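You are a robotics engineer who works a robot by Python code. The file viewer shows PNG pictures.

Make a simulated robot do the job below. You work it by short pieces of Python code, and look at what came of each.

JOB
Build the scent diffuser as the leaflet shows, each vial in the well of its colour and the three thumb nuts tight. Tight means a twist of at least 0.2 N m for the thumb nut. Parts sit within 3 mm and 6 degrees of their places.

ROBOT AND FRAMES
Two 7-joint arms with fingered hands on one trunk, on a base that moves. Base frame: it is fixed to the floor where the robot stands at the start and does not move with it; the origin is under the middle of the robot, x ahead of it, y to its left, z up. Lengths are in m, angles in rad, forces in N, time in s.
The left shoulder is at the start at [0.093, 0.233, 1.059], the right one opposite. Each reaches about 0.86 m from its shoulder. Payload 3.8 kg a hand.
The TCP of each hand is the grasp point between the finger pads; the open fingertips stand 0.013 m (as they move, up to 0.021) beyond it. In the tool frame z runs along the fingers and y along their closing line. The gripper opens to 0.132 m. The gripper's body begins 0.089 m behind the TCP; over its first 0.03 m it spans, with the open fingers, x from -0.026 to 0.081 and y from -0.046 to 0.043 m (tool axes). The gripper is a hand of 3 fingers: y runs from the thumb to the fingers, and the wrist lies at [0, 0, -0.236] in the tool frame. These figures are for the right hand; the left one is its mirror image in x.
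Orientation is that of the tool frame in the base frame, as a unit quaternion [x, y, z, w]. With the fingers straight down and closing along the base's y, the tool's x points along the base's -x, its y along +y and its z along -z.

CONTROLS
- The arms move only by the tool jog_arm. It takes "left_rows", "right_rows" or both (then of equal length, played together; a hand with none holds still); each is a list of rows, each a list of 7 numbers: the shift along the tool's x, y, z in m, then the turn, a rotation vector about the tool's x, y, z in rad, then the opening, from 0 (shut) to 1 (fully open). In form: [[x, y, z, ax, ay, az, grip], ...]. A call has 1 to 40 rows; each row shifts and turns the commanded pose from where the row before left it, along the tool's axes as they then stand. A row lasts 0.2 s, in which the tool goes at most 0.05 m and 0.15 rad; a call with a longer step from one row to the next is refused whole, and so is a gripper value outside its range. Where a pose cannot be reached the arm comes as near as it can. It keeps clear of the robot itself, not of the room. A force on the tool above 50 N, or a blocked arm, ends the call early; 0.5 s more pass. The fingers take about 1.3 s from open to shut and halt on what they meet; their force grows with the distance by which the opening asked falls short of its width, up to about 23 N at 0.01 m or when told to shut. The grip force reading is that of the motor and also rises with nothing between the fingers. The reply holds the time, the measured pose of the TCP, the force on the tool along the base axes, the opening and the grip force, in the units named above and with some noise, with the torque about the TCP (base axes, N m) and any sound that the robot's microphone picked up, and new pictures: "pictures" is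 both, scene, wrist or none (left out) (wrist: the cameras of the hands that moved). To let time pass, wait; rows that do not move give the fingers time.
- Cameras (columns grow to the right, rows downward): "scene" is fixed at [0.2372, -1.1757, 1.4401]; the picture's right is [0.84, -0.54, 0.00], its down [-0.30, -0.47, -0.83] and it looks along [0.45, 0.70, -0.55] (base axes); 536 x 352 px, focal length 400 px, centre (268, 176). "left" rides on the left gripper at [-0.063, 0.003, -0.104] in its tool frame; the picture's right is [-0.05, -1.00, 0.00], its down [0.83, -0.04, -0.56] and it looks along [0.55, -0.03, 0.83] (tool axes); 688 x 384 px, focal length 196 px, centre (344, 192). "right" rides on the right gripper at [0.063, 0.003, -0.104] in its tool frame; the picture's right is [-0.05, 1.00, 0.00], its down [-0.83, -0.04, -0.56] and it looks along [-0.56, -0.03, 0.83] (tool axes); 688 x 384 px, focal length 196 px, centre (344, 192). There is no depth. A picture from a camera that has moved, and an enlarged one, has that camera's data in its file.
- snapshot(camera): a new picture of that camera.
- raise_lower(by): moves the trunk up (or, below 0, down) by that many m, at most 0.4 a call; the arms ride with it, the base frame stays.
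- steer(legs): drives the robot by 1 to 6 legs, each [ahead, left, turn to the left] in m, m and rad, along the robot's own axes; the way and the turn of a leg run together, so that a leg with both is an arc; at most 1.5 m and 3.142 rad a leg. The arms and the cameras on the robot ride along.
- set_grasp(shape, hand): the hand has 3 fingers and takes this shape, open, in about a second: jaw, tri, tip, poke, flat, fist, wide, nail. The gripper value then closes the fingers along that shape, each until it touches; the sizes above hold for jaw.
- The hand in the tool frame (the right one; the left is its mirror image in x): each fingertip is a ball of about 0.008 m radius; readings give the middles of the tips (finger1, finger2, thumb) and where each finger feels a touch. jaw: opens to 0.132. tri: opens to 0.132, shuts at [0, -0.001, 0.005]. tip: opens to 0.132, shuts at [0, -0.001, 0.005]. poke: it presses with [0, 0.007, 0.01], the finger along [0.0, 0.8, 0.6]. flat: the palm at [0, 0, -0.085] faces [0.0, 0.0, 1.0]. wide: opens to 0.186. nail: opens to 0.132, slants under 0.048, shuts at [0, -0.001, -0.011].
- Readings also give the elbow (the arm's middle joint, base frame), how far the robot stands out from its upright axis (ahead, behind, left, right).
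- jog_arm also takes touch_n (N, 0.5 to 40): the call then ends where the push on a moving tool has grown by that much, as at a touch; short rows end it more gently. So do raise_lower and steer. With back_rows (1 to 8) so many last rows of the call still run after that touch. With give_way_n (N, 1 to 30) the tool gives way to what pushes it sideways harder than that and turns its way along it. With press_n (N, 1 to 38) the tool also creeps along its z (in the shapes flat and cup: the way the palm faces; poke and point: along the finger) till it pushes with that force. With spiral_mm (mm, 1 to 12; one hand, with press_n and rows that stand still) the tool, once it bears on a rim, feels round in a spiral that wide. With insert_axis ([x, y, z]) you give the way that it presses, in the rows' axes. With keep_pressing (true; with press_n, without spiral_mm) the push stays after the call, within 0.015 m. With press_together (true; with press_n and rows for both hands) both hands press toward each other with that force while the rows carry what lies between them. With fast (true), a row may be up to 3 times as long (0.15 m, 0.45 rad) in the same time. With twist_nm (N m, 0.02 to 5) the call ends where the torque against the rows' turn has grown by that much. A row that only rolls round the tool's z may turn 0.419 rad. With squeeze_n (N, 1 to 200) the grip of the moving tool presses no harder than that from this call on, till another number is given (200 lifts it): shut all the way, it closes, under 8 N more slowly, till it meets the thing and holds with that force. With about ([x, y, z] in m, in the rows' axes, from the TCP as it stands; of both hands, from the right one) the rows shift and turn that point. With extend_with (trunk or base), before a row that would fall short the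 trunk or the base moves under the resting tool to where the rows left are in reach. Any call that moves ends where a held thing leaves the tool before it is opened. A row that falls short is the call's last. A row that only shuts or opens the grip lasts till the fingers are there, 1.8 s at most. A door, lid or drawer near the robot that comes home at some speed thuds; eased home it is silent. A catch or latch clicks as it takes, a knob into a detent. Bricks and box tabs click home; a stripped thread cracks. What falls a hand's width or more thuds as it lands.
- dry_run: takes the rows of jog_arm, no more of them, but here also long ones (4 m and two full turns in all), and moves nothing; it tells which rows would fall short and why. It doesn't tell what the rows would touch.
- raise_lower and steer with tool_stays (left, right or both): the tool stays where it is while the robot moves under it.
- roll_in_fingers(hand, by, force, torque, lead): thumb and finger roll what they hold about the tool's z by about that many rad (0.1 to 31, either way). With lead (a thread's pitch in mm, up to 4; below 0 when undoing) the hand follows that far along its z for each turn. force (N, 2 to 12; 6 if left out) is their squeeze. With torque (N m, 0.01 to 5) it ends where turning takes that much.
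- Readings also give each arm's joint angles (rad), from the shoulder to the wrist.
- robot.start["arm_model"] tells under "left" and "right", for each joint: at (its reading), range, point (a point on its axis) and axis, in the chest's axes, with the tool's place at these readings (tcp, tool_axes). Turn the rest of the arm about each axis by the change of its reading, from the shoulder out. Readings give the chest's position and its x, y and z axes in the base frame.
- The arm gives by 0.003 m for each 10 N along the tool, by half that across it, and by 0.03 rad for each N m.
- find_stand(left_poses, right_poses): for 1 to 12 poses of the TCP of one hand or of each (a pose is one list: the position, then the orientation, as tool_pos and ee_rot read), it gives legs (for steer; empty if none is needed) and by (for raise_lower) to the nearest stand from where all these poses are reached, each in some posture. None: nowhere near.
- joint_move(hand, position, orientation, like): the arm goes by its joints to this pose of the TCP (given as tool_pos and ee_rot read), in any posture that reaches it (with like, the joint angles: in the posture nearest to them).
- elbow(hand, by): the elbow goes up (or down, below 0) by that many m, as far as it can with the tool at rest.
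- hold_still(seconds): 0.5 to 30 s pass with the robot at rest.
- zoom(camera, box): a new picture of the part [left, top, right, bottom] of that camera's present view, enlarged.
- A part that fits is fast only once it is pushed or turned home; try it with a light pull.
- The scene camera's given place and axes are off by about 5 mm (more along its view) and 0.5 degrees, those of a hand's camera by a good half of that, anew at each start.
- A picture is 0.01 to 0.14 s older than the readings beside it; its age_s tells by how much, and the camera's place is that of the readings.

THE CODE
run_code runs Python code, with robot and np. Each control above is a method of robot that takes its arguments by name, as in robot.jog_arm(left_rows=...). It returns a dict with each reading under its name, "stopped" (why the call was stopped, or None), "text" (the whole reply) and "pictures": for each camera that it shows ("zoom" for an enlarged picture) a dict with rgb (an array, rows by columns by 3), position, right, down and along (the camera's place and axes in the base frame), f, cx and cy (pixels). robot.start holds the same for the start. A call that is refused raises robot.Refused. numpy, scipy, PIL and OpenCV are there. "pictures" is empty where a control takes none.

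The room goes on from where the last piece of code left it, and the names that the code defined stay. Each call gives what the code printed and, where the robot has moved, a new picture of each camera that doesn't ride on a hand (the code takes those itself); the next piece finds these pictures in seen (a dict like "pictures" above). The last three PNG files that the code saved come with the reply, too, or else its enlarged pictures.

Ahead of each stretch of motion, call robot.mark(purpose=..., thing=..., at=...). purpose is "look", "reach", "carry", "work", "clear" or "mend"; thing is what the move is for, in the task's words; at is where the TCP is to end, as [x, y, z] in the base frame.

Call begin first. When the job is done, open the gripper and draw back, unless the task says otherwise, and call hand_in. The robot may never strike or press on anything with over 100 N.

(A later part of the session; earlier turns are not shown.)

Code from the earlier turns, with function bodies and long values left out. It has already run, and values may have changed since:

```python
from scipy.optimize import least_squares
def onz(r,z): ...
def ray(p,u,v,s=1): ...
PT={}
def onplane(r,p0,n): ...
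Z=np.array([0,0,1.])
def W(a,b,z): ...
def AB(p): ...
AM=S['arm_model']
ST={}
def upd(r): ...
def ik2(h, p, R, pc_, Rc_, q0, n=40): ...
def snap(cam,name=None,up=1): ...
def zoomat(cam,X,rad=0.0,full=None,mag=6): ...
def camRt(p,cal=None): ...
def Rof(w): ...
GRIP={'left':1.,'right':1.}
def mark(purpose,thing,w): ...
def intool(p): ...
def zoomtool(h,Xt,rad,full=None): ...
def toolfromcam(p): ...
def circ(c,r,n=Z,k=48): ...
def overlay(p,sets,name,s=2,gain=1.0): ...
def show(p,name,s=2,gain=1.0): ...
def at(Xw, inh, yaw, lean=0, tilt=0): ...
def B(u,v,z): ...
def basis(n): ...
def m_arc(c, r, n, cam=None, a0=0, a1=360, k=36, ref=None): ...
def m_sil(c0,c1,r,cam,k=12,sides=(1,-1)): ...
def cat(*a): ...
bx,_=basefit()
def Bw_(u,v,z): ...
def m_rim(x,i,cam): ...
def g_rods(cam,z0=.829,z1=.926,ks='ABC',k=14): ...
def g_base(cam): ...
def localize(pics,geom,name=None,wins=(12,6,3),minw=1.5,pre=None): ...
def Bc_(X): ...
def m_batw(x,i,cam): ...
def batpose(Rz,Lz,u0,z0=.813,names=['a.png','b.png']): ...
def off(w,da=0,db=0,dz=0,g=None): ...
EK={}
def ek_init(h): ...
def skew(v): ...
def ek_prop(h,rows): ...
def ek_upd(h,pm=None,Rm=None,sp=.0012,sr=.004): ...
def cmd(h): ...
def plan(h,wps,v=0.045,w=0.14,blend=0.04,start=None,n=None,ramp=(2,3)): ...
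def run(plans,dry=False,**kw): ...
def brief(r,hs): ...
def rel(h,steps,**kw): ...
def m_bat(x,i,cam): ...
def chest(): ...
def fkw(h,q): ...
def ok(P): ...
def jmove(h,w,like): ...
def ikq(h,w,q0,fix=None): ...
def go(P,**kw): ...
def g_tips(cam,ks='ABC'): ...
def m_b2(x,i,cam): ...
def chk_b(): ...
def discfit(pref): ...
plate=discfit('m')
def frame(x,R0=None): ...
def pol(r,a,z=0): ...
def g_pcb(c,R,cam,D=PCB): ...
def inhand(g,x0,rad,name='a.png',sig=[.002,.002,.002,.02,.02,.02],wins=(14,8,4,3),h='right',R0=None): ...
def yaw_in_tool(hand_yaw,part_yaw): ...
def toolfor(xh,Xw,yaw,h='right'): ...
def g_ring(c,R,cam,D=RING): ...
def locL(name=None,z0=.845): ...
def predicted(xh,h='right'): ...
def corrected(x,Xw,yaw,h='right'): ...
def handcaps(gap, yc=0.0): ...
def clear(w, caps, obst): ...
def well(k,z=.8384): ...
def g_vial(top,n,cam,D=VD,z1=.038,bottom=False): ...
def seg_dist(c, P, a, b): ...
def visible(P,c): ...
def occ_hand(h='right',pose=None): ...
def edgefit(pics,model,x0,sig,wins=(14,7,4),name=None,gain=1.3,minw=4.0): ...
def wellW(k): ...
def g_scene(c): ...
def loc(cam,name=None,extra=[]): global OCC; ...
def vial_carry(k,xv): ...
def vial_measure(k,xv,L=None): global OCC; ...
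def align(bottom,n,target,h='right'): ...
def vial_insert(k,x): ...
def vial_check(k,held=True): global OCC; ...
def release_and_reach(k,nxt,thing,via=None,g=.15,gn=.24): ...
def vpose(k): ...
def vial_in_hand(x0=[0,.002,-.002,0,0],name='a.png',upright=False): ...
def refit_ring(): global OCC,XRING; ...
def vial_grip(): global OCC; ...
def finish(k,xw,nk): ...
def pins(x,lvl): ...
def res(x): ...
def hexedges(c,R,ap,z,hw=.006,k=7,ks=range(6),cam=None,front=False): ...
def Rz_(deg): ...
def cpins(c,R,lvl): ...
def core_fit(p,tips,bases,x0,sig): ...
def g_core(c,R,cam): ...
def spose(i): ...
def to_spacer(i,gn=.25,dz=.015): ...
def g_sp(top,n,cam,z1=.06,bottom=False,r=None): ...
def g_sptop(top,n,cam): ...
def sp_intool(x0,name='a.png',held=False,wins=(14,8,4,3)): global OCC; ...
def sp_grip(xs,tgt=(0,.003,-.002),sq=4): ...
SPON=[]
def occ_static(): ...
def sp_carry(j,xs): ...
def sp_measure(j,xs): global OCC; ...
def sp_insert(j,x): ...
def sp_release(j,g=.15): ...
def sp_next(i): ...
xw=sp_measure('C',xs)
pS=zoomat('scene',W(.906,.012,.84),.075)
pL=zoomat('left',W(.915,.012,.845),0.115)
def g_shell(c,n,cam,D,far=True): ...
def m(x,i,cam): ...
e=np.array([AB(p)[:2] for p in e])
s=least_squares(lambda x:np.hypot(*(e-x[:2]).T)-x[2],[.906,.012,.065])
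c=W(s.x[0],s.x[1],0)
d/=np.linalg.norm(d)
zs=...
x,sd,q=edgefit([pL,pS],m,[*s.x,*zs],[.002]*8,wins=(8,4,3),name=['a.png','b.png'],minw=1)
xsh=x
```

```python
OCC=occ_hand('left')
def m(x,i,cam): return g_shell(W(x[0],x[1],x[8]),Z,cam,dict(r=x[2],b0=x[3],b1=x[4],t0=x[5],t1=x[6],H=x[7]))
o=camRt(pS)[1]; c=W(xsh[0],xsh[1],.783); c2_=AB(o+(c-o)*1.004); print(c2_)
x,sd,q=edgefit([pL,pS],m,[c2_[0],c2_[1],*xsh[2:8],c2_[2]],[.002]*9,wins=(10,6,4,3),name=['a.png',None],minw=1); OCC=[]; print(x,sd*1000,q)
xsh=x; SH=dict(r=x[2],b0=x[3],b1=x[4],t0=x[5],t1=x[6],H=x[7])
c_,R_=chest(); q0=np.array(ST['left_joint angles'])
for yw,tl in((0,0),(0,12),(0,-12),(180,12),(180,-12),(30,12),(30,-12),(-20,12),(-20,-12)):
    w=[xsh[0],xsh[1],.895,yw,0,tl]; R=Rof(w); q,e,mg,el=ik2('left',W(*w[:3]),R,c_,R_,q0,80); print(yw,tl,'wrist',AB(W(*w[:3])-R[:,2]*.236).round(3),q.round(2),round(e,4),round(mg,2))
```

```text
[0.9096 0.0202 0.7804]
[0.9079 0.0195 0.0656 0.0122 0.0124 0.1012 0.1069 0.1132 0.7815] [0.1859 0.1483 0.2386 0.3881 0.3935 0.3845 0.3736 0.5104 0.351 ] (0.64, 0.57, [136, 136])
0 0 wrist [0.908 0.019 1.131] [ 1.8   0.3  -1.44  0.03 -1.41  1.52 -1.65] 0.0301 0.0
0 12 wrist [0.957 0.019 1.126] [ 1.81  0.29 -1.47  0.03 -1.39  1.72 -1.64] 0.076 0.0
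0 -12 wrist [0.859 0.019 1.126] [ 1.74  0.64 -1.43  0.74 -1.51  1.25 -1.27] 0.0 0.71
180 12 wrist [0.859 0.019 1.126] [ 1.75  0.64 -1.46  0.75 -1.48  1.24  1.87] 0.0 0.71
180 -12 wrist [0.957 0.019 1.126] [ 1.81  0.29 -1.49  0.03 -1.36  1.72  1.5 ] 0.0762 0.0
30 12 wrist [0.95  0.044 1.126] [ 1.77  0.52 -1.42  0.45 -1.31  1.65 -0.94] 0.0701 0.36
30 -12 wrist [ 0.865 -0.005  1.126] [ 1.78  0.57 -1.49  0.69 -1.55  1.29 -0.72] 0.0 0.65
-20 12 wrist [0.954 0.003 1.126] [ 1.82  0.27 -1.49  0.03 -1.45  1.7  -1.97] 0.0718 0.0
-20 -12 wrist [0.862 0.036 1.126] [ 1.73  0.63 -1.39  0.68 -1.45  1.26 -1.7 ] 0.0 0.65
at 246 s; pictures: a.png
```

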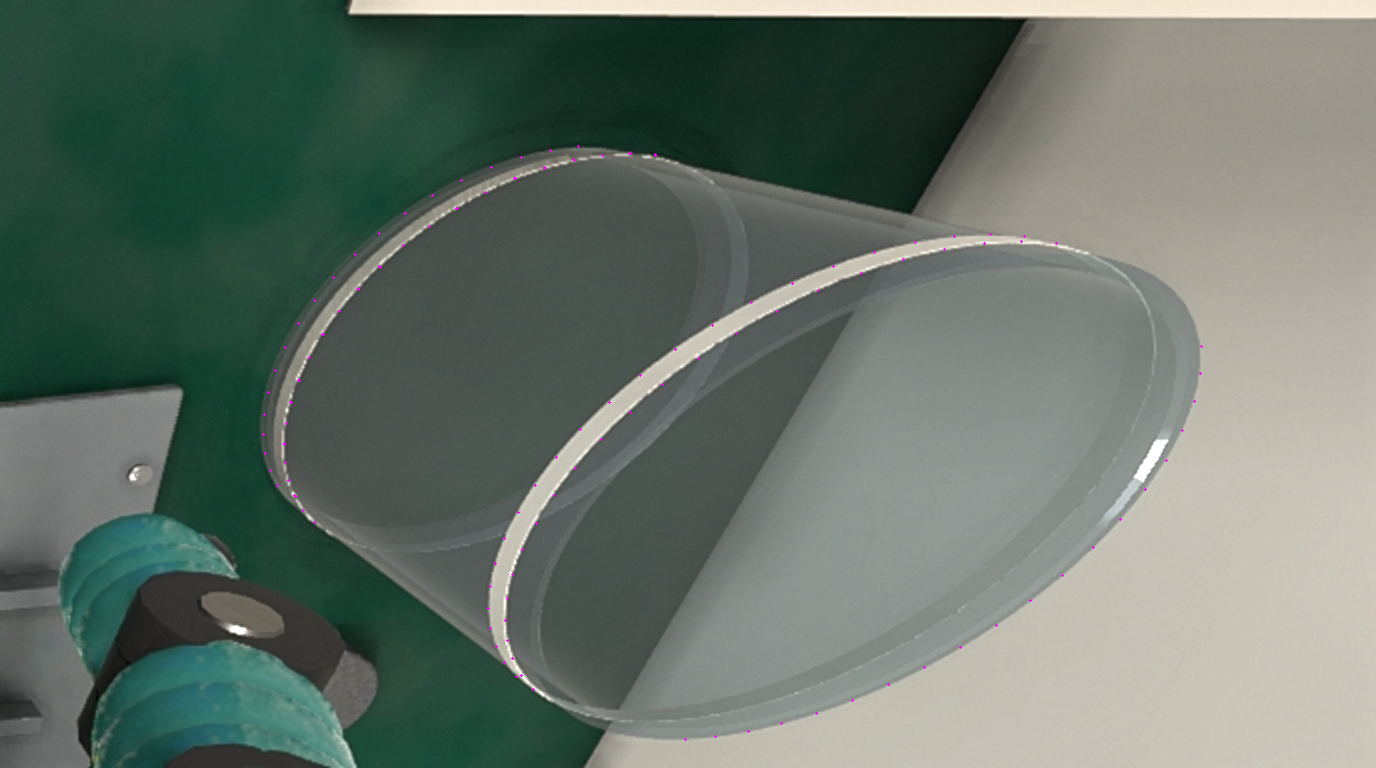

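```python
SH.update(r=.0652,b0=.007,b1=.0124,t0=.1018,t1=.1072,H=.1148)
fl=snap('left'); ft=intool(fl)
for nm,uv,xp in(('thumb distal',(960,380),-.012),('thumb mid',(990,455),-.013),('finger distal',(418,320),-.023),('finger mid',(385,395),-.024)):
    print(nm,onplane(ray(ft,*uv,2),np.array([xp,0,0]),np.array([1.,0,0])))
for tl in(-12,12,0):
  for yw in range(-90,271,30):
    o=[]
    for z in(1.06,.907):
        w=[bx[0],bx[1],z,yw,0,tl]; q,e,mg,el=ik2('left',W(*w[:3]),Rof(w),c_,R_,q0,60); o.append((q.round(2),round(e,3),round(mg,2)))
    print(tl,yw,o[0][0],o[0][1:],o[1][0],o[1][1:])
```

```text
thumb distal [-0.012  -0.0685 -0.0188]
thumb mid [-0.013  -0.0567 -0.0486]
finger distal [-0.023   0.0678 -0.021 ]
finger mid [-0.024   0.0555 -0.0519]
-12 -90 [ 1.95  1.31 -1.18  2.29 -1.08  1.4  -1.89] (np.float64(0.0), np.float64(0.22)) [ 1.55  1.2  -1.28  2.37 -1.57  1.25 -1.82] (np.float64(0.0), np.float64(0.14))
-12 -60 [ 1.94  1.32 -1.13  2.37 -1.18  1.4  -1.28] (np.float64(0.0), np.float64(0.14)) [ 1.53  1.2  -1.26  2.46 -1.71  1.28 -1.18] (np.float64(0.0), np.float64(0.05))
-12 -30 [ 2.02  1.29 -1.18  2.42 -1.25  1.42 -0.67] (np.float64(0.0), np.float64(0.09)) [ 1.63  1.16 -1.35  2.51 -1.82  1.32 -0.52] (np.float64(0.001), np.float64(0.0))
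-12 0 [ 2.17  1.23 -1.32  2.43 -1.27  1.43 -0.08] (np.float64(0.0), np.float64(0.08)) [ 1.83  1.08 -1.56  2.51 -1.85  1.32  0.13] (np.float64(0.003), np.float64(0.0))
-12 30 [ 2.29  1.15 -1.45  2.39 -1.24  1.46  0.46] (np.float64(0.0), np.float64(0.13)) [ 1.99  0.97 -1.7   2.47 -1.77  1.31  0.71] (np.float64(0.0), np.float64(0.04))
-12 60 [ 2.35  1.07 -1.54  2.31 -1.17  1.49  0.95] (np.float64(0.0), np.float64(0.2)) [ 2.05  0.9  -1.74  2.39 -1.65  1.32  1.19] (np.float64(0.0), np.float64(0.13))
-12 90 [ 2.38  1.03 -1.6   2.22 -1.08  1.51  1.39] (np.float64(0.0), np.float64(0.29)) [ 2.06  0.88 -1.75  2.3  -1.51  1.33  1.61] (np.float64(0.0), np.float64(0.22))
-12 120 [ 2.37  1.03 -1.63  2.15 -1.    1.52  1.82] (np.float64(0.0), np.float64(0.37)) [ 2.03  0.89 -1.73  2.22 -1.4   1.34  2.01] (np.float64(0.0), np.float64(0.29))
-12 150 [ 2.33  1.06 -1.63  2.1  -0.93  1.51  2.26] (np.float64(0.0), np.float64(0.41)) [ 1.97  0.94 -1.69  2.17 -1.33  1.33  2.42] (np.float64(0.0), np.float64(0.34))
-12 180 [ 2.27  1.13 -1.59  2.1  -0.91  1.48  2.73] (np.float64(0.0), np.float64(0.42)) [ 1.89  1.02 -1.62  2.17 -1.31  1.3   2.86] (np.float64(0.0), np.float64(0.34))
-12 210 [ 2.19  1.21 -1.51  2.14 -0.92  1.43 -3.05] (np.float64(0.0), np.float64(0.38)) [ 1.81  1.1  -1.54  2.21 -1.34  1.25 -2.95] (np.float64(0.0), np.float64(0.3))
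-12 240 [ 2.12  1.28 -1.42  2.21 -0.97  1.37 -2.51] (np.float64(0.0), np.float64(0.31)) [ 1.75  1.18 -1.49  2.29 -1.41  1.19 -2.41] (np.float64(0.0), np.float64(0.23))
-12 270 [ 1.95  1.31 -1.18  2.29 -1.08  1.4  -1.89] (np.float64(0.0), np.float64(0.22)) [ 1.55  1.2  -1.28  2.37 -1.57  1.25 -1.82] (np.float64(0.0), np.float64(0.14))
12 -90 [ 2.37  1.03 -1.6   2.22 -1.08  1.51 -1.75] (np.float64(0.0), np.float64(0.29)) [ 2.06  0.88 -1.74  2.3  -1.51  1.34 -1.53] (np.float64(0.0), np.float64(0.22))
12 -60 [ 2.36  1.03 -1.63  2.15 -1.    1.52 -1.32] (np.float64(0.0), np.float64(0.37)) [ 2.03  0.89 -1.72  2.22 -1.4   1.34 -1.13] (np.float64(0.0), np.float64(0.29))
12 -30 [ 2.33  1.06 -1.63  2.1  -0.94  1.51 -0.88] (np.float64(0.0), np.float64(0.41)) [ 1.97  0.94 -1.68  2.17 -1.34  1.33 -0.72] (np.float64(0.0), np.float64(0.34))
12 0 [ 2.26  1.12 -1.58  2.1  -0.91  1.48 -0.4 ] (np.float64(0.0), np.float64(0.42)) [ 1.88  1.02 -1.6   2.17 -1.32  1.32 -0.28] (np.float64(0.0), np.float64(0.34))
12 30 [ 2.17  1.2  -1.48  2.13 -0.93  1.45  0.1 ] (np.float64(0.0), np.float64(0.38)) [ 1.77  1.1  -1.5   2.21 -1.35  1.28  0.2 ] (np.float64(0.0), np.float64(0.3))
12 60 [ 2.06  1.28 -1.35  2.2  -0.99  1.41  0.65] (np.float64(0.0), np.float64(0.31)) [ 1.67  1.17 -1.4   2.28 -1.43  1.24  0.74] (np.float64(0.0), np.float64(0.23))
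12 90 [ 1.99  1.32 -1.24  2.29 -1.07  1.37  1.23] (np.float64(0.0), np.float64(0.22)) [ 1.61  1.21 -1.34  2.37 -1.56  1.21  1.32] (np.float64(0.0), np.float64(0.14))
12 120 [ 1.98  1.33 -1.19  2.37 -1.17  1.37  1.85] (np.float64(0.0), np.float64(0.14)) [ 1.59  1.21 -1.32  2.46 -1.71  1.24  1.96] (np.float64(0.0), np.float64(0.05))
12 150 [ 2.05  1.3  -1.22  2.42 -1.25  1.39  2.47] (np.float64(0.0), np.float64(0.09)) [ 1.66  1.17 -1.39  2.51 -1.82  1.3   2.62] (np.float64(0.001), np.float64(0.0))
12 180 [ 2.18  1.23 -1.34  2.43 -1.27  1.43  3.06] (np.float64(0.0), np.float64(0.08)) [ 1.83  1.08 -1.56  2.51 -1.85  1.32 -3.01] (np.float64(0.004), np.float64(0.0))
12 210 [ 2.29  1.15 -1.45  2.39 -1.24  1.46 -2.68] (np.float64(0.0), np.float64(0.13)) [ 1.98  0.98 -1.68  2.47 -1.77  1.33 -2.43] (np.float64(0.0), np.float64(0.04))
12 240 [ 2.35  1.07 -1.54  2.31 -1.17  1.49 -2.19] (np.float64(0.0), np.float64(0.2)) [ 2.04  0.9  -1.73  2.39 -1.65  1.33 -1.95] (np.float64(0.0), np.float64(0.12))
12 270 [ 2.37  1.03 -1.6   2.22 -1.08  1.51 -1.75] (np.float64(0.0), np.float64(0.29)) [ 2.06  0.88 -1.74  2.3  -1.51  1.34 -1.53] (np.float64(0.0), np.float64(0.22))
0 -90 [ 2.21  1.19 -1.44  2.26 -1.09  1.45 -1.81] (np.float64(0.0), np.float64(0.25)) [ 1.83  1.06 -1.53  2.35 -1.57  1.31 -1.65] (np.float64(0.0), np.float64(0.16))
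0 -60 [ 2.21  1.19 -1.44  2.26 -1.09  1.45 -1.29] (np.float64(0.0), np.float64(0.25)) [ 1.84  1.06 -1.54  2.35 -1.57  1.3  -1.13] (np.float64(0.0), np.float64(0.16))
0 -30 [ 2.22  1.19 -1.44  2.26 -1.09  1.44 -0.77] (np.float64(0.0), np.float64(0.25)) [ 1.84  1.06 -1.54  2.35 -1.57  1.3  -0.6 ] (np.float64(0.0), np.float64(0.16))
0 0 [ 2.22  1.19 -1.45  2.26 -1.09  1.44 -0.25] (np.float64(0.0), np.float64(0.25)) [ 1.85  1.06 -1.55  2.35 -1.57  1.3  -0.08] (np.float64(0.0), np.float64(0.16))
0 30 [ 2.22  1.19 -1.45  2.26 -1.09  1.44  0.28] (np.float64(0.0), np.float64(0.25)) [ 1.85  1.06 -1.55  2.35 -1.57  1.29  0.44] (np.float64(0.0), np.float64(0.16))
0 60 [ 2.22  1.19 -1.45  2.26 -1.09  1.44  0.8 ] (np.float64(0.0), np.float64(0.25)) [ 1.85  1.06 -1.56  2.35 -1.56  1.29  0.97] (np.float64(0.0), np.float64(0.16))
0 90 [ 2.22  1.19 -1.45  2.26 -1.09  1.44  1.32] (np.float64(0.0), np.float64(0.25)) [ 1.86  1.06 -1.56  2.35 -1.56  1.29  1.49] (np.float64(0.0), np.float64(0.16))
0 120 [ 2.22  1.19 -1.45  2.26 -1.08  1.44  1.85] (np.float64(0.0), np.float64(0.25)) [ 1.86  1.06 -1.56  2.35 -1.56  1.29  2.01] (np.float64(0.0), np.float64(0.16))
0 150 [ 2.23  1.19 -1.46  2.26 -1.08  1.44  2.37] (np.float64(0.0), np.float64(0.25)) [ 1.86  1.06 -1.56  2.35 -1.56  1.29  2.54] (np.float64(0.0), np.float64(0.16))
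0 180 [ 2.23  1.19 -1.46  2.26 -1.08  1.44  2.89] (np.float64(0.0), np.float64(0.25)) [ 1.86  1.06 -1.56  2.35 -1.56  1.29  3.06] (np.float64(0.0), np.float64(0.16))
0 210 [ 2.23  1.19 -1.46  2.26 -1.08  1.43 -2.87] (np.float64(0.0), np.float64(0.25)) [ 1.86  1.06 -1.57  2.35 -1.56  1.28 -2.7 ] (np.float64(0.0), np.float64(0.16))
0 240 [ 2.23  1.19 -1.47  2.26 -1.08  1.43 -2.35] (np.float64(0.0), np.float64(0.25)) [ 1.86  1.06 -1.57  2.35 -1.56  1.28 -2.18] (np.float64(0.0), np.float64(0.16))
0 270 [ 2.21  1.19 -1.44  2.26 -1.09  1.45 -1.81] (np.float64(0.0), np.float64(0.25)) [ 1.83  1.06 -1.53  2.35 -1.57  1.31 -1.65] (np.float64(0.0), np.float64(0.16))
at 246 s; pictures: none, as the robot has not moved
```

```python
print(plate, AB(PT['shaft']))
pL=zoomat('left',W(.737,-.3556,.805),.05); pS=zoomat('scene',W(.737,-.3556,.805),.07)
def pl_pts(c,yaw):
    R=Rz_(yaw); return [circ(c,.066,Z,60)]+[np.vstack([circ(c+R@np.array([.052*np.cos(t),.052*np.sin(t),0]),.0035,Z,12) for t in np.radians([0,110,250])])]
cP=W(plate[0],plate[1],.802)
overlay(pL,pl_pts(cP,-.35)+[circ(cP+Z*.012,.0125,Z,30),[PT['shaft']]],'a.png',gain=1.4); overlay(pS,pl_pts(cP,-.35)+[circ(cP+Z*.012,.0125,Z,30),[PT['shaft']]],'b.png',3,gain=1.4)
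```

```text
[ 0.737  -0.3556  0.802  -0.3534] [ 0.7376 -0.3556  0.8209]
at 246 s; pictures: a.png, b.png
```

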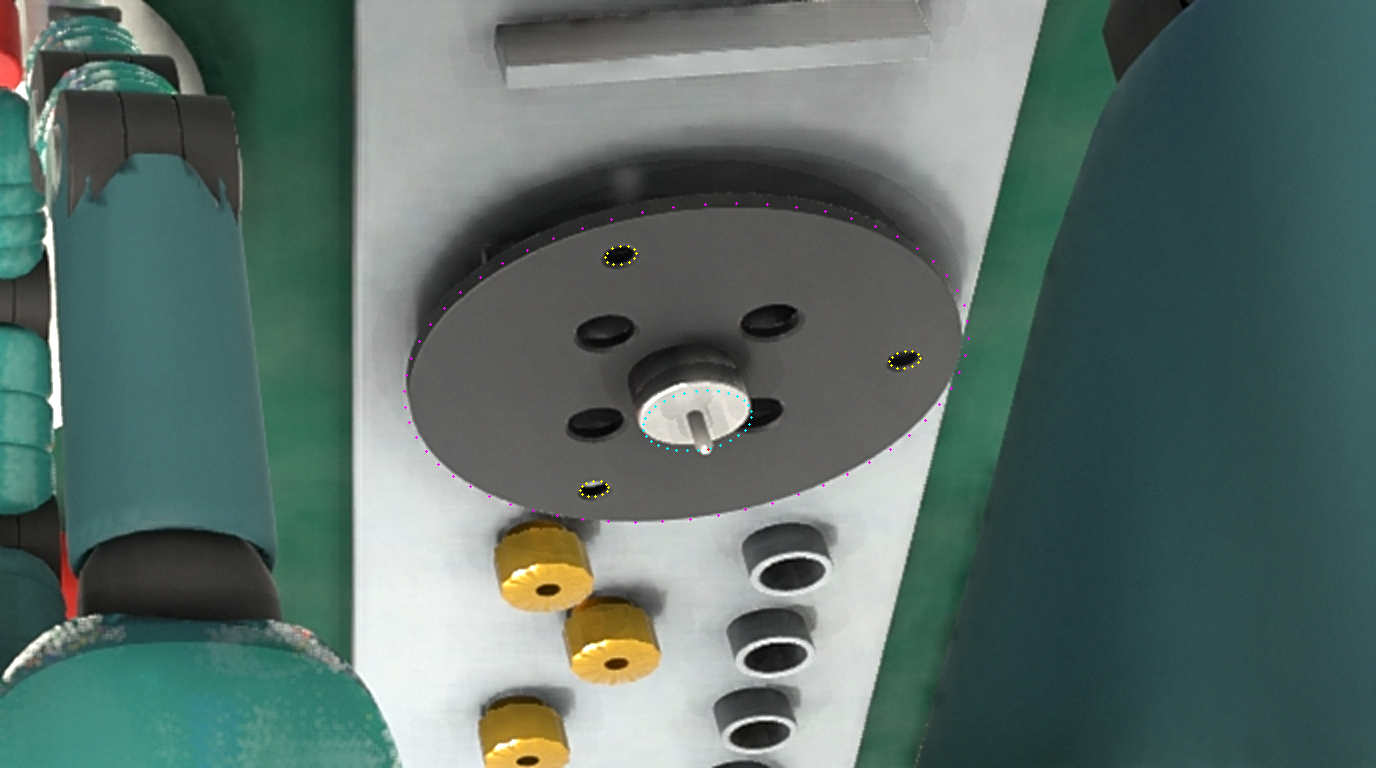

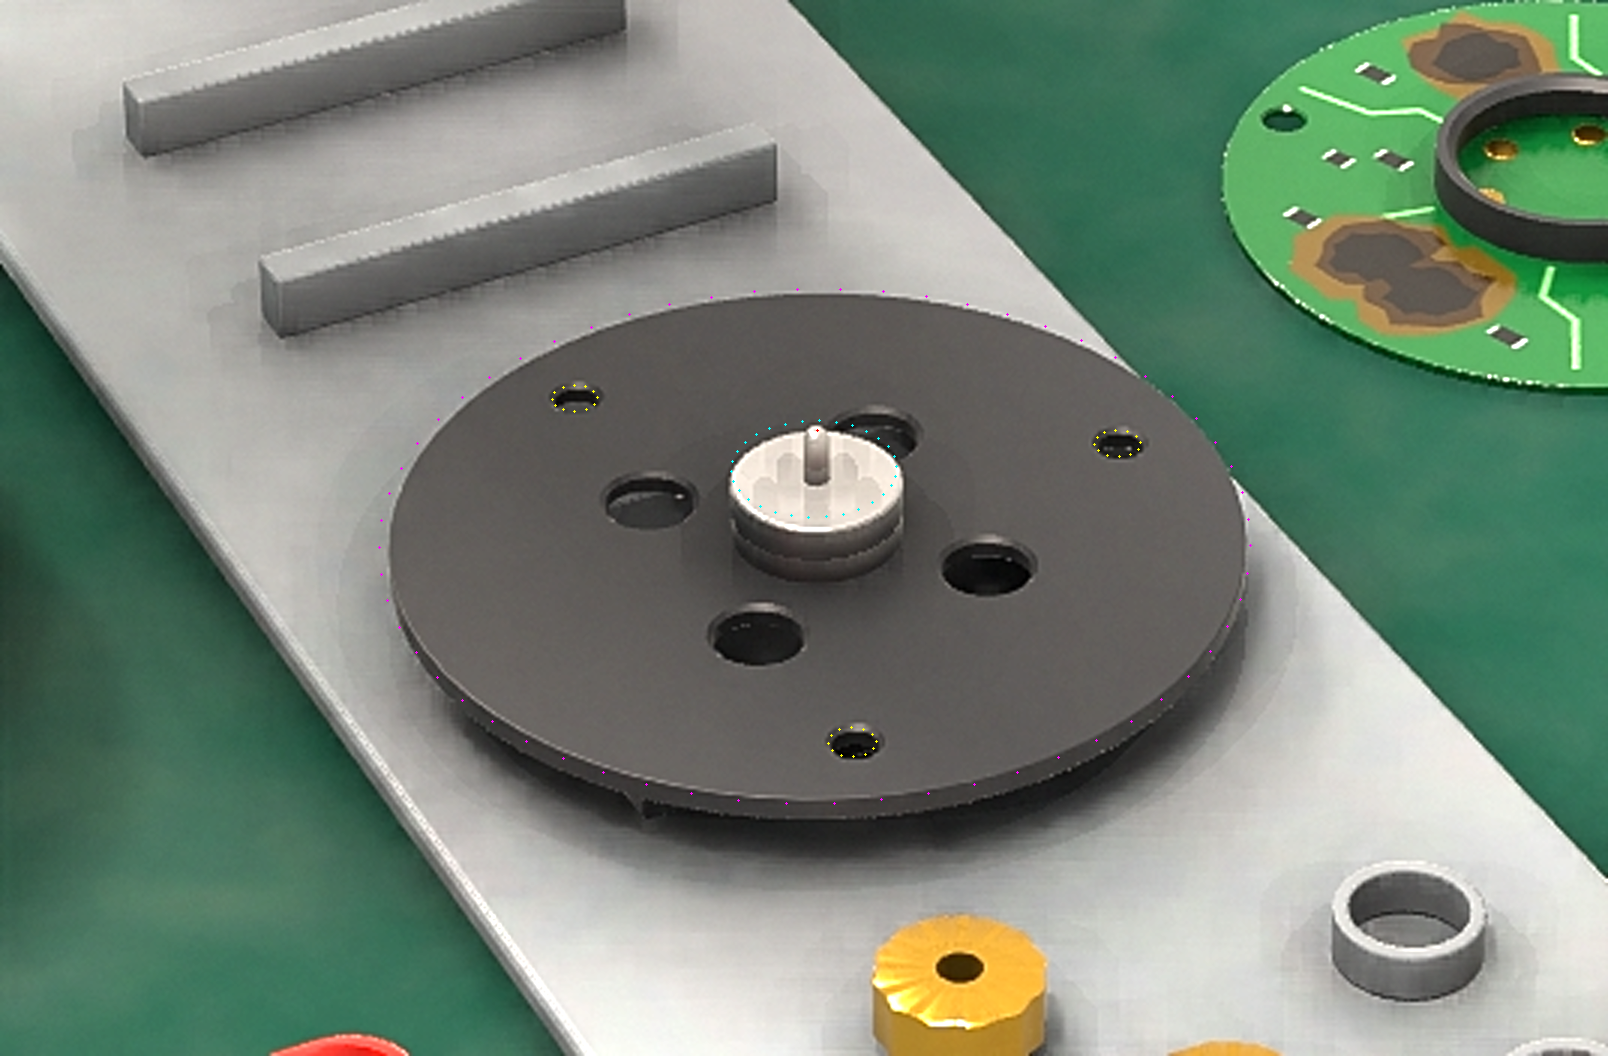

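```python
SPON.append('C'); c0=cmd('right'); w0=np.r_[c0,0]; mark('clear','spacer',(c0[0],c0[1],.975))
r=go({'right':np.array([w0,off(w0,0,0,0,.15)]+[off(w0,0,0,d,gg) for d,gg in((.008,.15),(.025,.18),(.05,.25),(.065,.35))])})
show(zoomat('left',Bw_(0,0,.88),.08),'b.png');show(zoomat('scene',Bw_(0,0,.88),.05),'c.png')
gs=np.array([xsh[0],xsh[1],.893,25,0,-12]); mark('reach','shell',gs)
for h in('left','right'):
    r=upd(robot.set_grasp(shape='wide',hand=h)); GRIP[h]=1.; print(ST[h+'_fingertips'],ST[h+'_finger_gap'])
hs=at((xsh[0],xsh[1],.896+.016),[0,0,-.005],25,0,-12); print(hs)
hp=np.array([plate[0],plate[1],.802+.022,122,0,0])
def pl_(n=None): return plan('left',[(.78,.04,.99,45,0,-8,.88),off(hs,-.005,0,.035,.83),off(hs,g=.83)],blend=[.08,.025],ramp=(2,4),n=n)
def pr_(n=None): return plan('right',[(.70,-.24,.975,140,0,0,.9),off(hp,0,0,.07,.83),off(hp,g=.83)],blend=[.06,.04],ramp=(2,4),n=n)
n=max(len(pl_()),len(pr_()))-1; PP={'left':pl_(n),'right':pr_(n)}; print(PP['left'].round(3),PP['right'].round(3)); run(PP,dry=True)
```

```text
right at [  0.6018  -0.1025   0.975  169.8942  -3.4354   0.2547] F [ 0.3 -1.   0.2] T [-0.01, 0.01, -0.03] gap 0.0461 gf 0.1 q [2.009, 0.318, -1.33, 1.531, -1.395, 1.588, 0.422]
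t 248.1 []
[[-0.0119, 0.1016, -0.0126], [0.0129, 0.1017, -0.0121], [0.0001, -0.1013, -0.0156]] 0.1855
[[0.012, 0.1001, -0.0109], [-0.0124, 0.1, -0.0119], [0.0002, -0.0989, -0.0132]] 0.1563
[  0.9088   0.0199   0.9071  25.       0.     -12.    ]
[[  0.599   0.118   1.017  79.992  -0.069   0.091   1.   ]
 [  0.611   0.113   1.016  77.648  -0.064  -0.451   0.992]
 [  0.635   0.103   1.012  72.96   -0.055  -1.535   0.976]
 [  0.672   0.087   1.006  65.928  -0.041  -3.161   0.952]
 [  0.708   0.071   1.001  58.896  -0.027  -4.787   0.928]
 [  0.745   0.056   0.994  51.89   -0.015  -6.385   0.904]
 [  0.783   0.044   0.985  45.084  -0.006  -7.889   0.883]
 [  0.82    0.034   0.974  38.591  -0.001  -9.268   0.864]
 [  0.858   0.027   0.96   32.476   0.    -10.505   0.849]
 [  0.887   0.023   0.948  27.695   0.    -11.461   0.837]
 [  0.904   0.02    0.931  25.334   0.    -11.933   0.831]
 [  0.908   0.02    0.915  25.      0.    -12.      0.83 ]
 [  0.909   0.02    0.907  25.      0.    -12.      0.83 ]] [[  0.602  -0.102   0.975 169.948  -3.537   0.327   1.   ]
 [  0.61   -0.114   0.975 167.493  -3.247   0.3     0.992]
 [  0.626  -0.136   0.975 162.581  -2.667   0.246   0.975]
 [  0.65   -0.17    0.975 155.214  -1.797   0.166   0.951]
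 [  0.674  -0.204   0.974 147.867  -0.945   0.087   0.926]
 [  0.695  -0.239   0.967 140.894  -0.32    0.03    0.902]
 [  0.71   -0.274   0.95  134.764  -0.025   0.002   0.88 ]
 [  0.721  -0.307   0.928 129.537   0.      0.      0.859]
 [  0.732  -0.339   0.903 124.631   0.      0.      0.84 ]
 [  0.736  -0.353   0.874 122.346   0.      0.      0.831]
 [  0.737  -0.356   0.849 122.      0.      0.      0.83 ]
 [  0.737  -0.356   0.832 122.      0.      0.      0.83 ]
 [  0.737  -0.356   0.824 122.      0.      0.      0.83 ]]
{'left_rows': 12, 'right_rows': 12} ['every row is in reach', 'left fingertips at the last pose, as now bent (base frame): [[0.881, 0.025, 0.923], [0.859, 0.017, 0.918], [0.936, -0.171, 0.923]]']
at 250 s; pictures: scene, b.png, c.png
```

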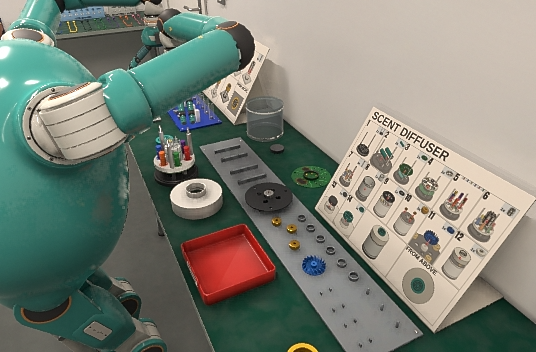

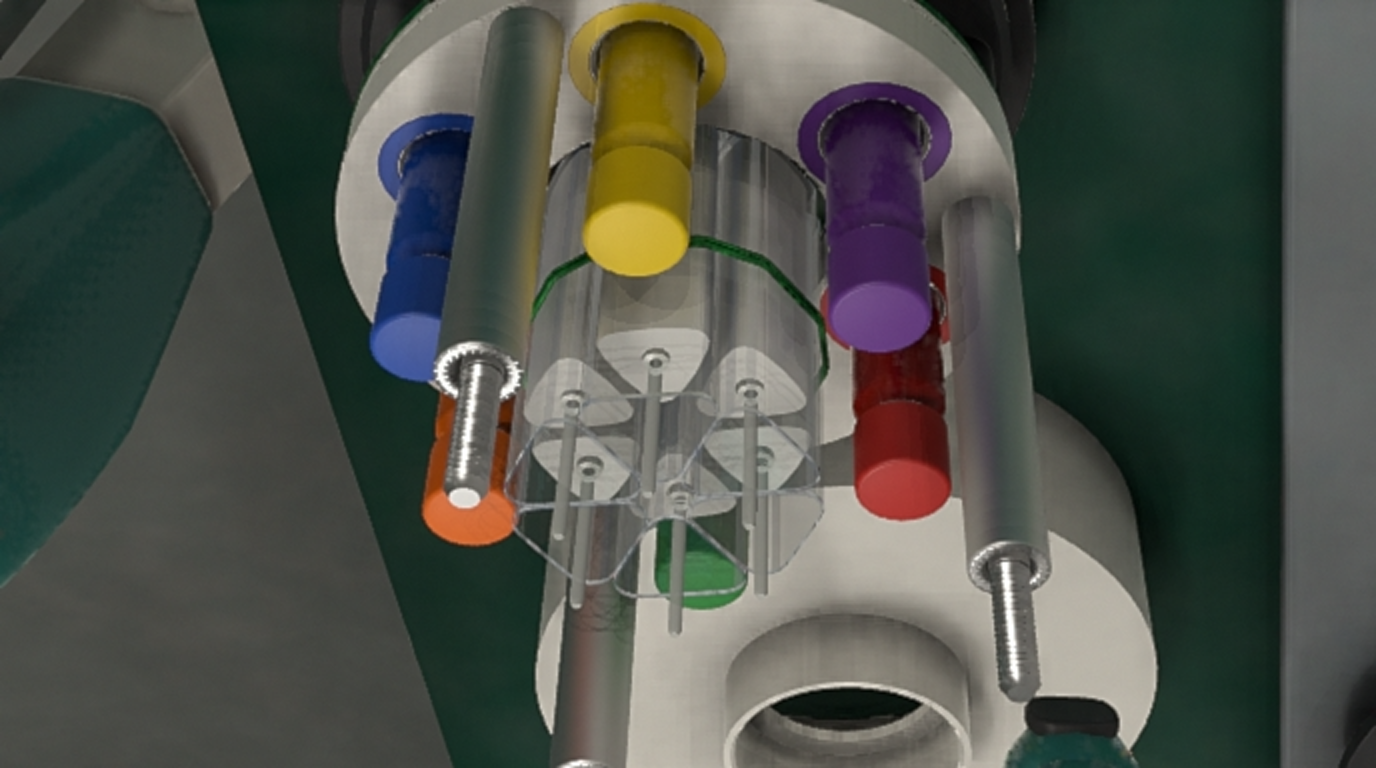

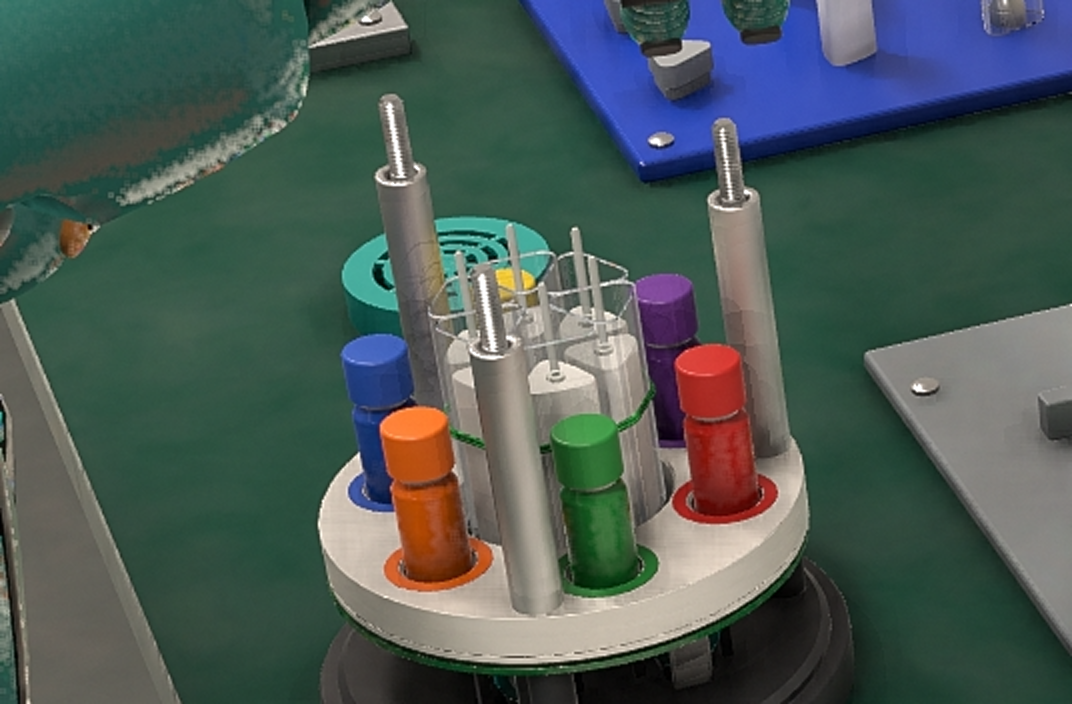

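```python
fs=snap('scene')
for z in(.815,.825,.835): print(z,[AB(onz(ray(fs,*u),z))[:2].round(3) for u in[(181,241),(243,224),(276,267),(207,296)]])
pz=zoomat('scene',W(.64,-.44,.81),.07); show(pz,'a.png')
R=Rof(hp); print([AB(W(*hp[:3])+R@np.array(t)).round(3) for t in((.012,.088,0),(-.012,.088,0),(0,-.088,0))])
```

```text
0.815 [array([ 0.472, -0.438]), array([ 0.623, -0.447]), array([ 0.629, -0.608]), array([ 0.473, -0.615])]
0.825 [array([ 0.47 , -0.449]), array([ 0.618, -0.458]), array([ 0.625, -0.617]), array([ 0.471, -0.624])]
0.835 [array([ 0.468, -0.46 ]), array([ 0.614, -0.47 ]), array([ 0.62 , -0.625]), array([ 0.469, -0.632])]
[array([ 0.669, -0.412,  0.824]), array([ 0.656, -0.392,  0.824]), array([ 0.812, -0.309,  0.824])]
at 250 s; pictures: a.png
```

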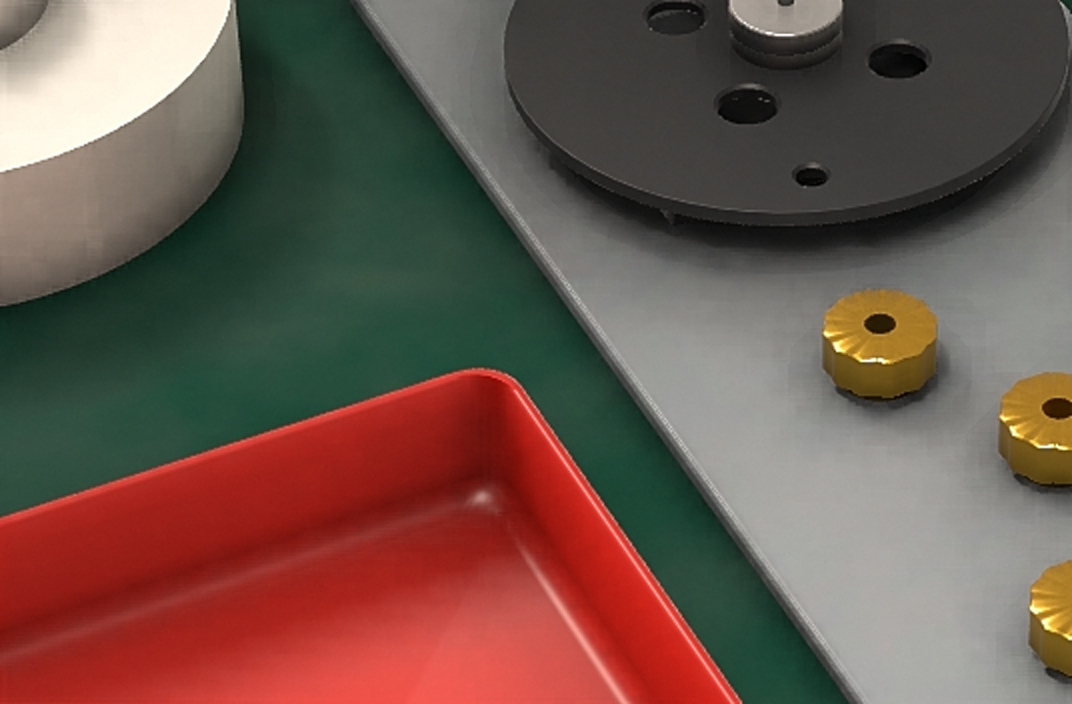

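```python
r=go(PP); print(ST['left_fingertips'],ST['right_fingertips'])
pL=snap('left'); pL['cam']='left'; cS=W(xsh[0],xsh[1],.7815)
pL=zoomat('left',cS+Z*.08,.10); overlay(pL,[g_shell(cS,Z,camRt(pL)[1],SH)[0]],'a.png')
pS=zoomat('scene',cS+Z*.10,.09); overlay(pS,[g_shell(cS,Z,camRt(pS)[1],SH)[0]],'b.png')
snap('right','c.png',2)
```

```text
left at [  0.909    0.0199   0.9061  25.4729  -0.1702 -11.9133] F [0.3 2.1 0.4] T [0.02, -0.01, 0.01] gap 0.155 gf 0.0 q [1.737, 0.588, -1.316, 0.71, -1.693, 1.363, -0.808]
right at [  0.7345  -0.3566   0.827  121.9892  -0.0364   0.1579] F [0.8 0.5 0.5] T [-0.01, 0.04, -0.01] gap 0.152 gf 0.0 q [1.574, 0.997, -1.463, 1.827, -1.667, 1.299, 0.808]
t 252.8 []
[[-0.0125, 0.0851, -0.0002], [0.0125, 0.0858, -0.0014], [-0.0003, -0.0877, -0.0031]] [[0.0119, 0.0866, -0.0013], [-0.0125, 0.0855, -0.002], [0.0002, -0.0859, -0.0013]]
at 253 s; pictures: scene, a.png, b.png, c.png
```

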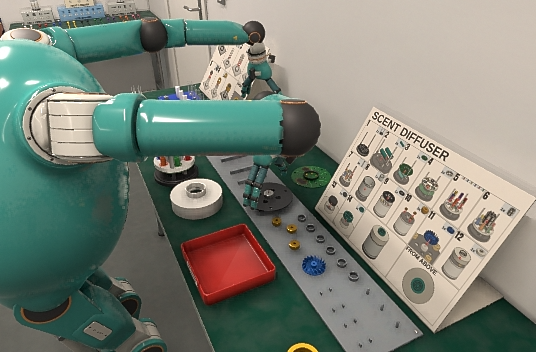

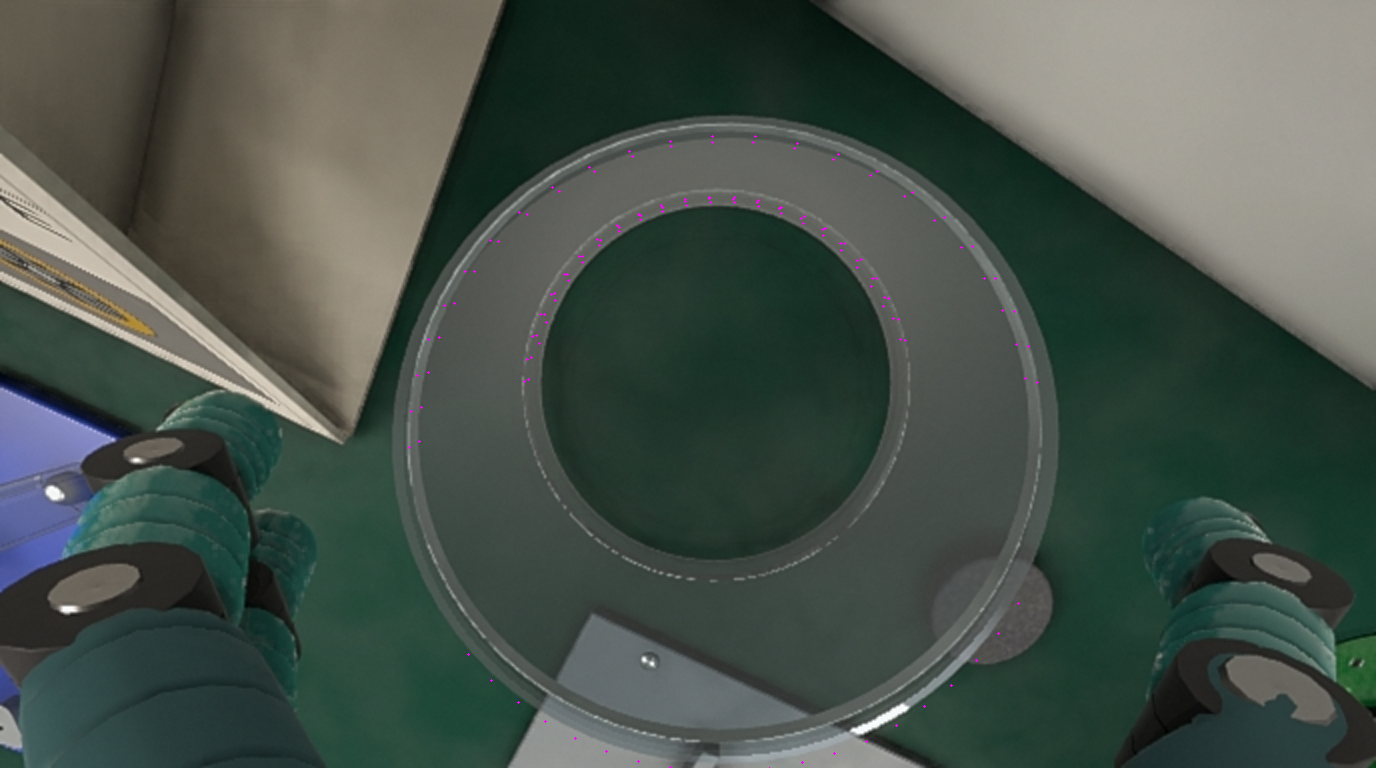

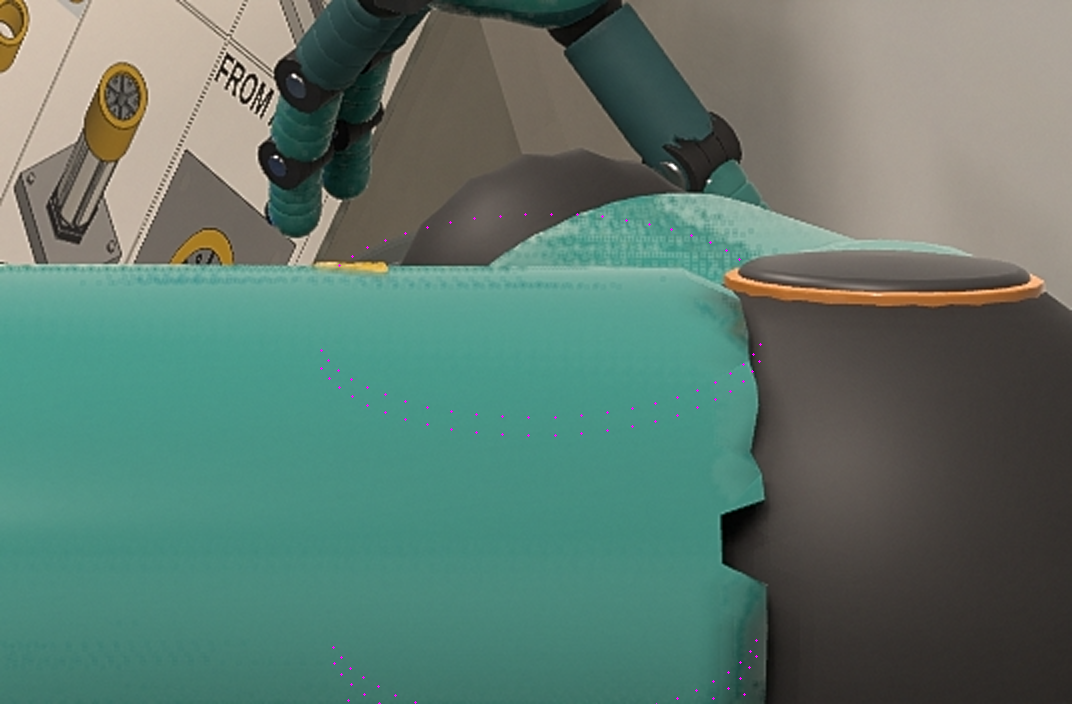

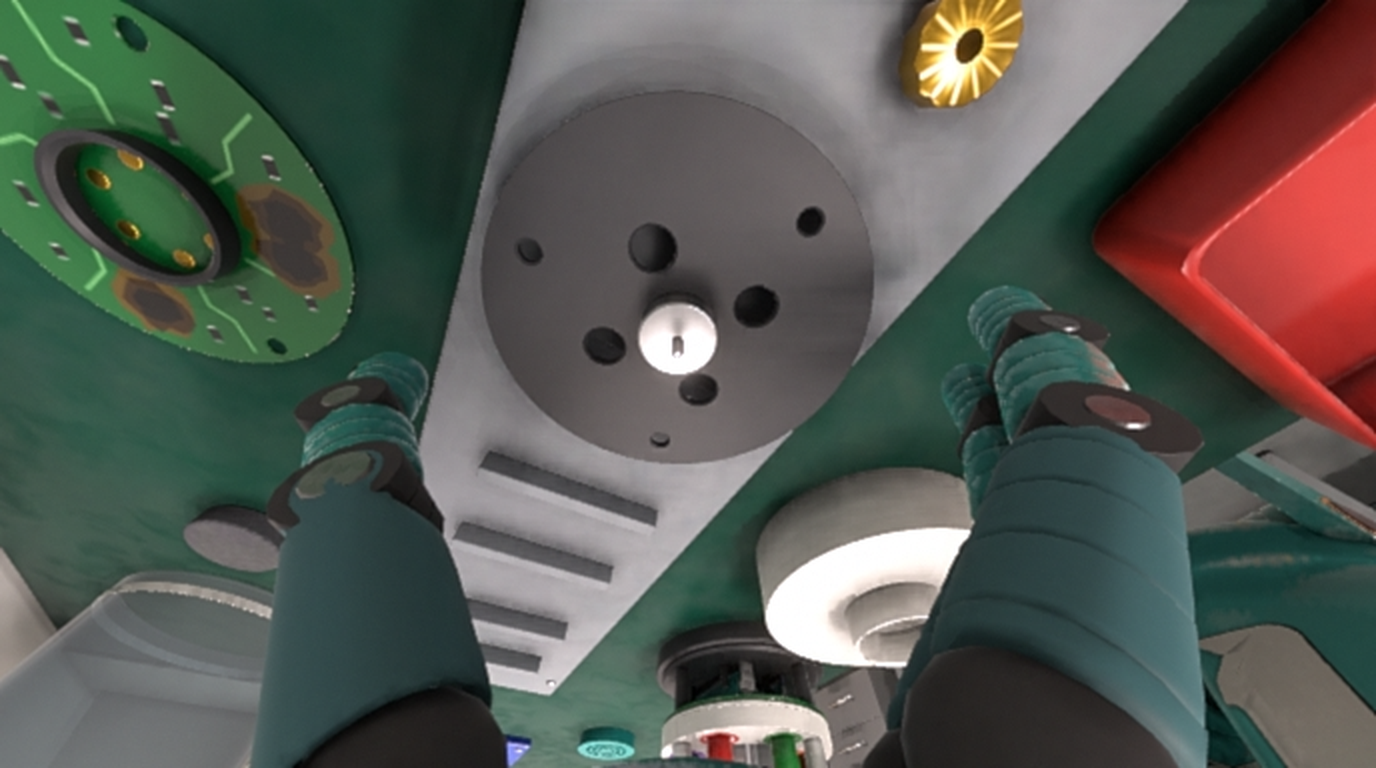

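```python
print(ST['left_force'],ST.get('left_touch'))
def g_shell_in(top,n,cam,ri=.0625,ro=.065,H=None):
    H=H or SH['H']; return cat(m_arc(top,ro,n,cam,k=60),m_arc(top-n*H,ri,n,cam,k=50))
pt,Rt=EK['left'][:2]; t0=(cS+Z*SH['H']-pt)@Rt; n0=Z@Rt; print(t0,n0)
pT=zoomtool('left',t0+[0,0,.015],.085)
def m(x,i,cam):
    n=n0+[x[3],x[4],0]; n/=np.linalg.norm(n); return g_shell_in(x[:3],n,cam,ri=x[5])
x,sd,q=edgefit([pT],m,[*(t0+[-.002,0,0]),0,0,.0625],[.003,.003,.003,.006,.006,.002],wins=(10,6,3),name=['a.png'],minw=1.5); print(x,sd*1000,q,AB(pt+Rt@x[:3]))
xsl=x
```

```text
[0.5, 2.1, 0.4] None
[ 0.0033 -0.0003  0.0095] [-0.2067  0.0014 -0.9784]
[ 0.0014 -0.0004  0.0111 -0.0019 -0.0008  0.0617] [0.1218 0.1415 0.1892 2.1109 2.1042 0.1533] (0.95, 0.02, [110]) [0.91   0.0203 0.8951]
at 253 s; pictures: a.png
```

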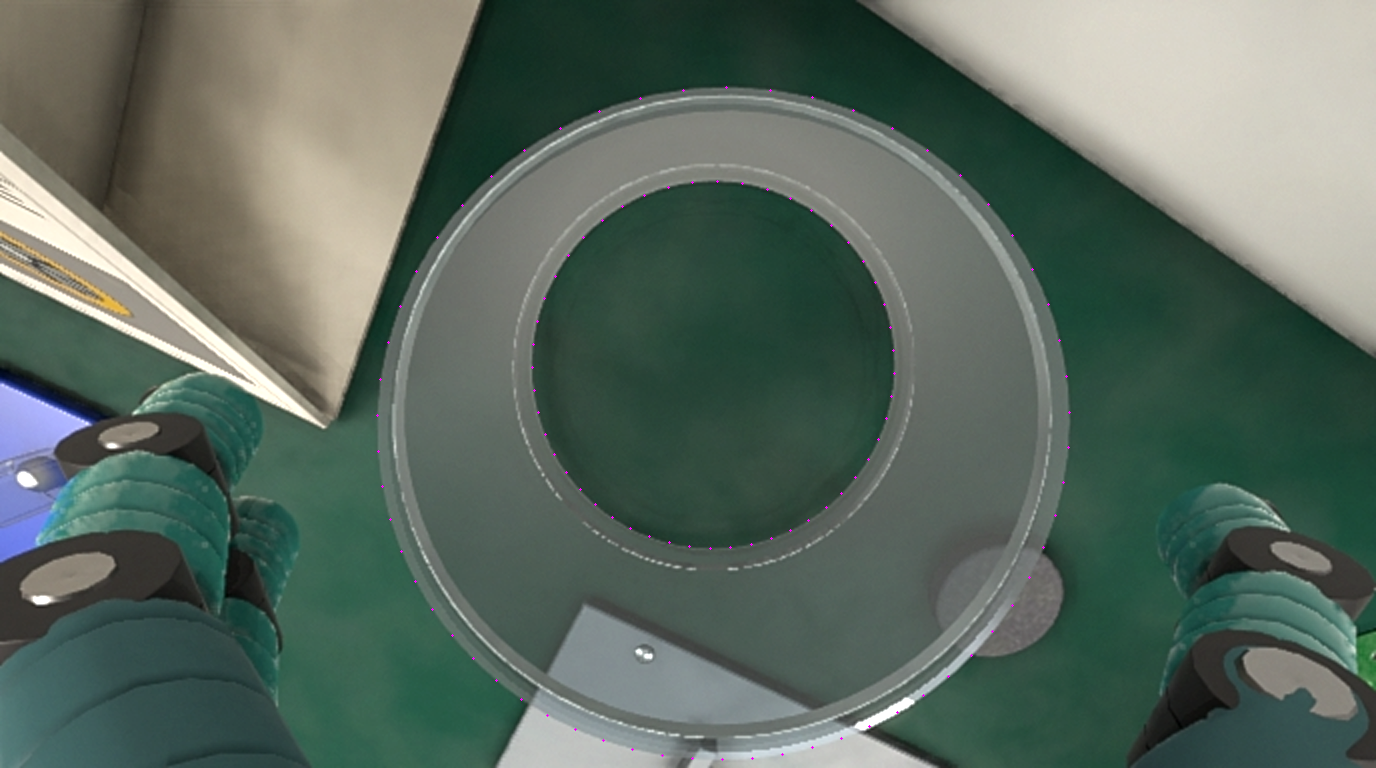

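```python
tg=np.array([0,0,.004])+.007*n0; w0=np.r_[cmd('left'),GRIP['left']]; d=AB(EK['left'][1]@(xsl[:3]-tg)); w1=off(w0,*d); print(d)
r=go({'left':np.array([w0,off(w0,*(d*.5),.81),off(w1,g=.78),off(w1,g=0)])},squeeze_n=12); print(ST['left_fingertips'])
pT=zoomtool('left',tg+[0,0,.015],.085); OCC=occ_hand('left',pose=(np.zeros(3),np.eye(3))); OCC=[]
def shell_fit(x0,name='a.png'):
    pT=zoomtool('left',np.array(x0[:3])+[0,0,.015],.085)
    def m(x,i,cam):
        n=n0+[x[3],x[4],0]; n/=np.linalg.norm(n); return g_shell_in(x[:3],n,cam,ri=.0617)
    x,sd,q=edgefit([pT],m,x0,[.002,.002,.002,.02,.02],wins=(10,6,3),name=[name],minw=1.5); print(x,sd*1000,q); return x
xsl=shell_fit([*tg,0,0])
```

```text
[ 0.0003 -0.0003 -0.0142]
left at [  0.91     0.0201   0.8929  25.3449  -0.0312 -12.1207] F [1.3 0.4 0.8] T [-0.05, -0.02, 0.06] gap 0.1266 gf 12.3 q [1.719, 0.571, -1.319, 0.691, -1.696, 1.339, -0.812]
t 255.3 ['left_touch: [[-0.0112, 0.0637, 0.0005], [0.0102, 0.0645, 0.0001], [-0.0003, -0.0637, -0.002]]']
[[-0.0116, 0.0701, 0.0059], [0.0116, 0.0706, 0.0045], [-0.0007, -0.0716, 0.0048]]
[-0.0009  0.0003 -0.0028 -0.0024 -0.0035] [0.1238 0.1563 0.1826 2.2366 2.3549] (0.97, 0.01, [103])
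at 255 s; pictures: scene, a.png
```

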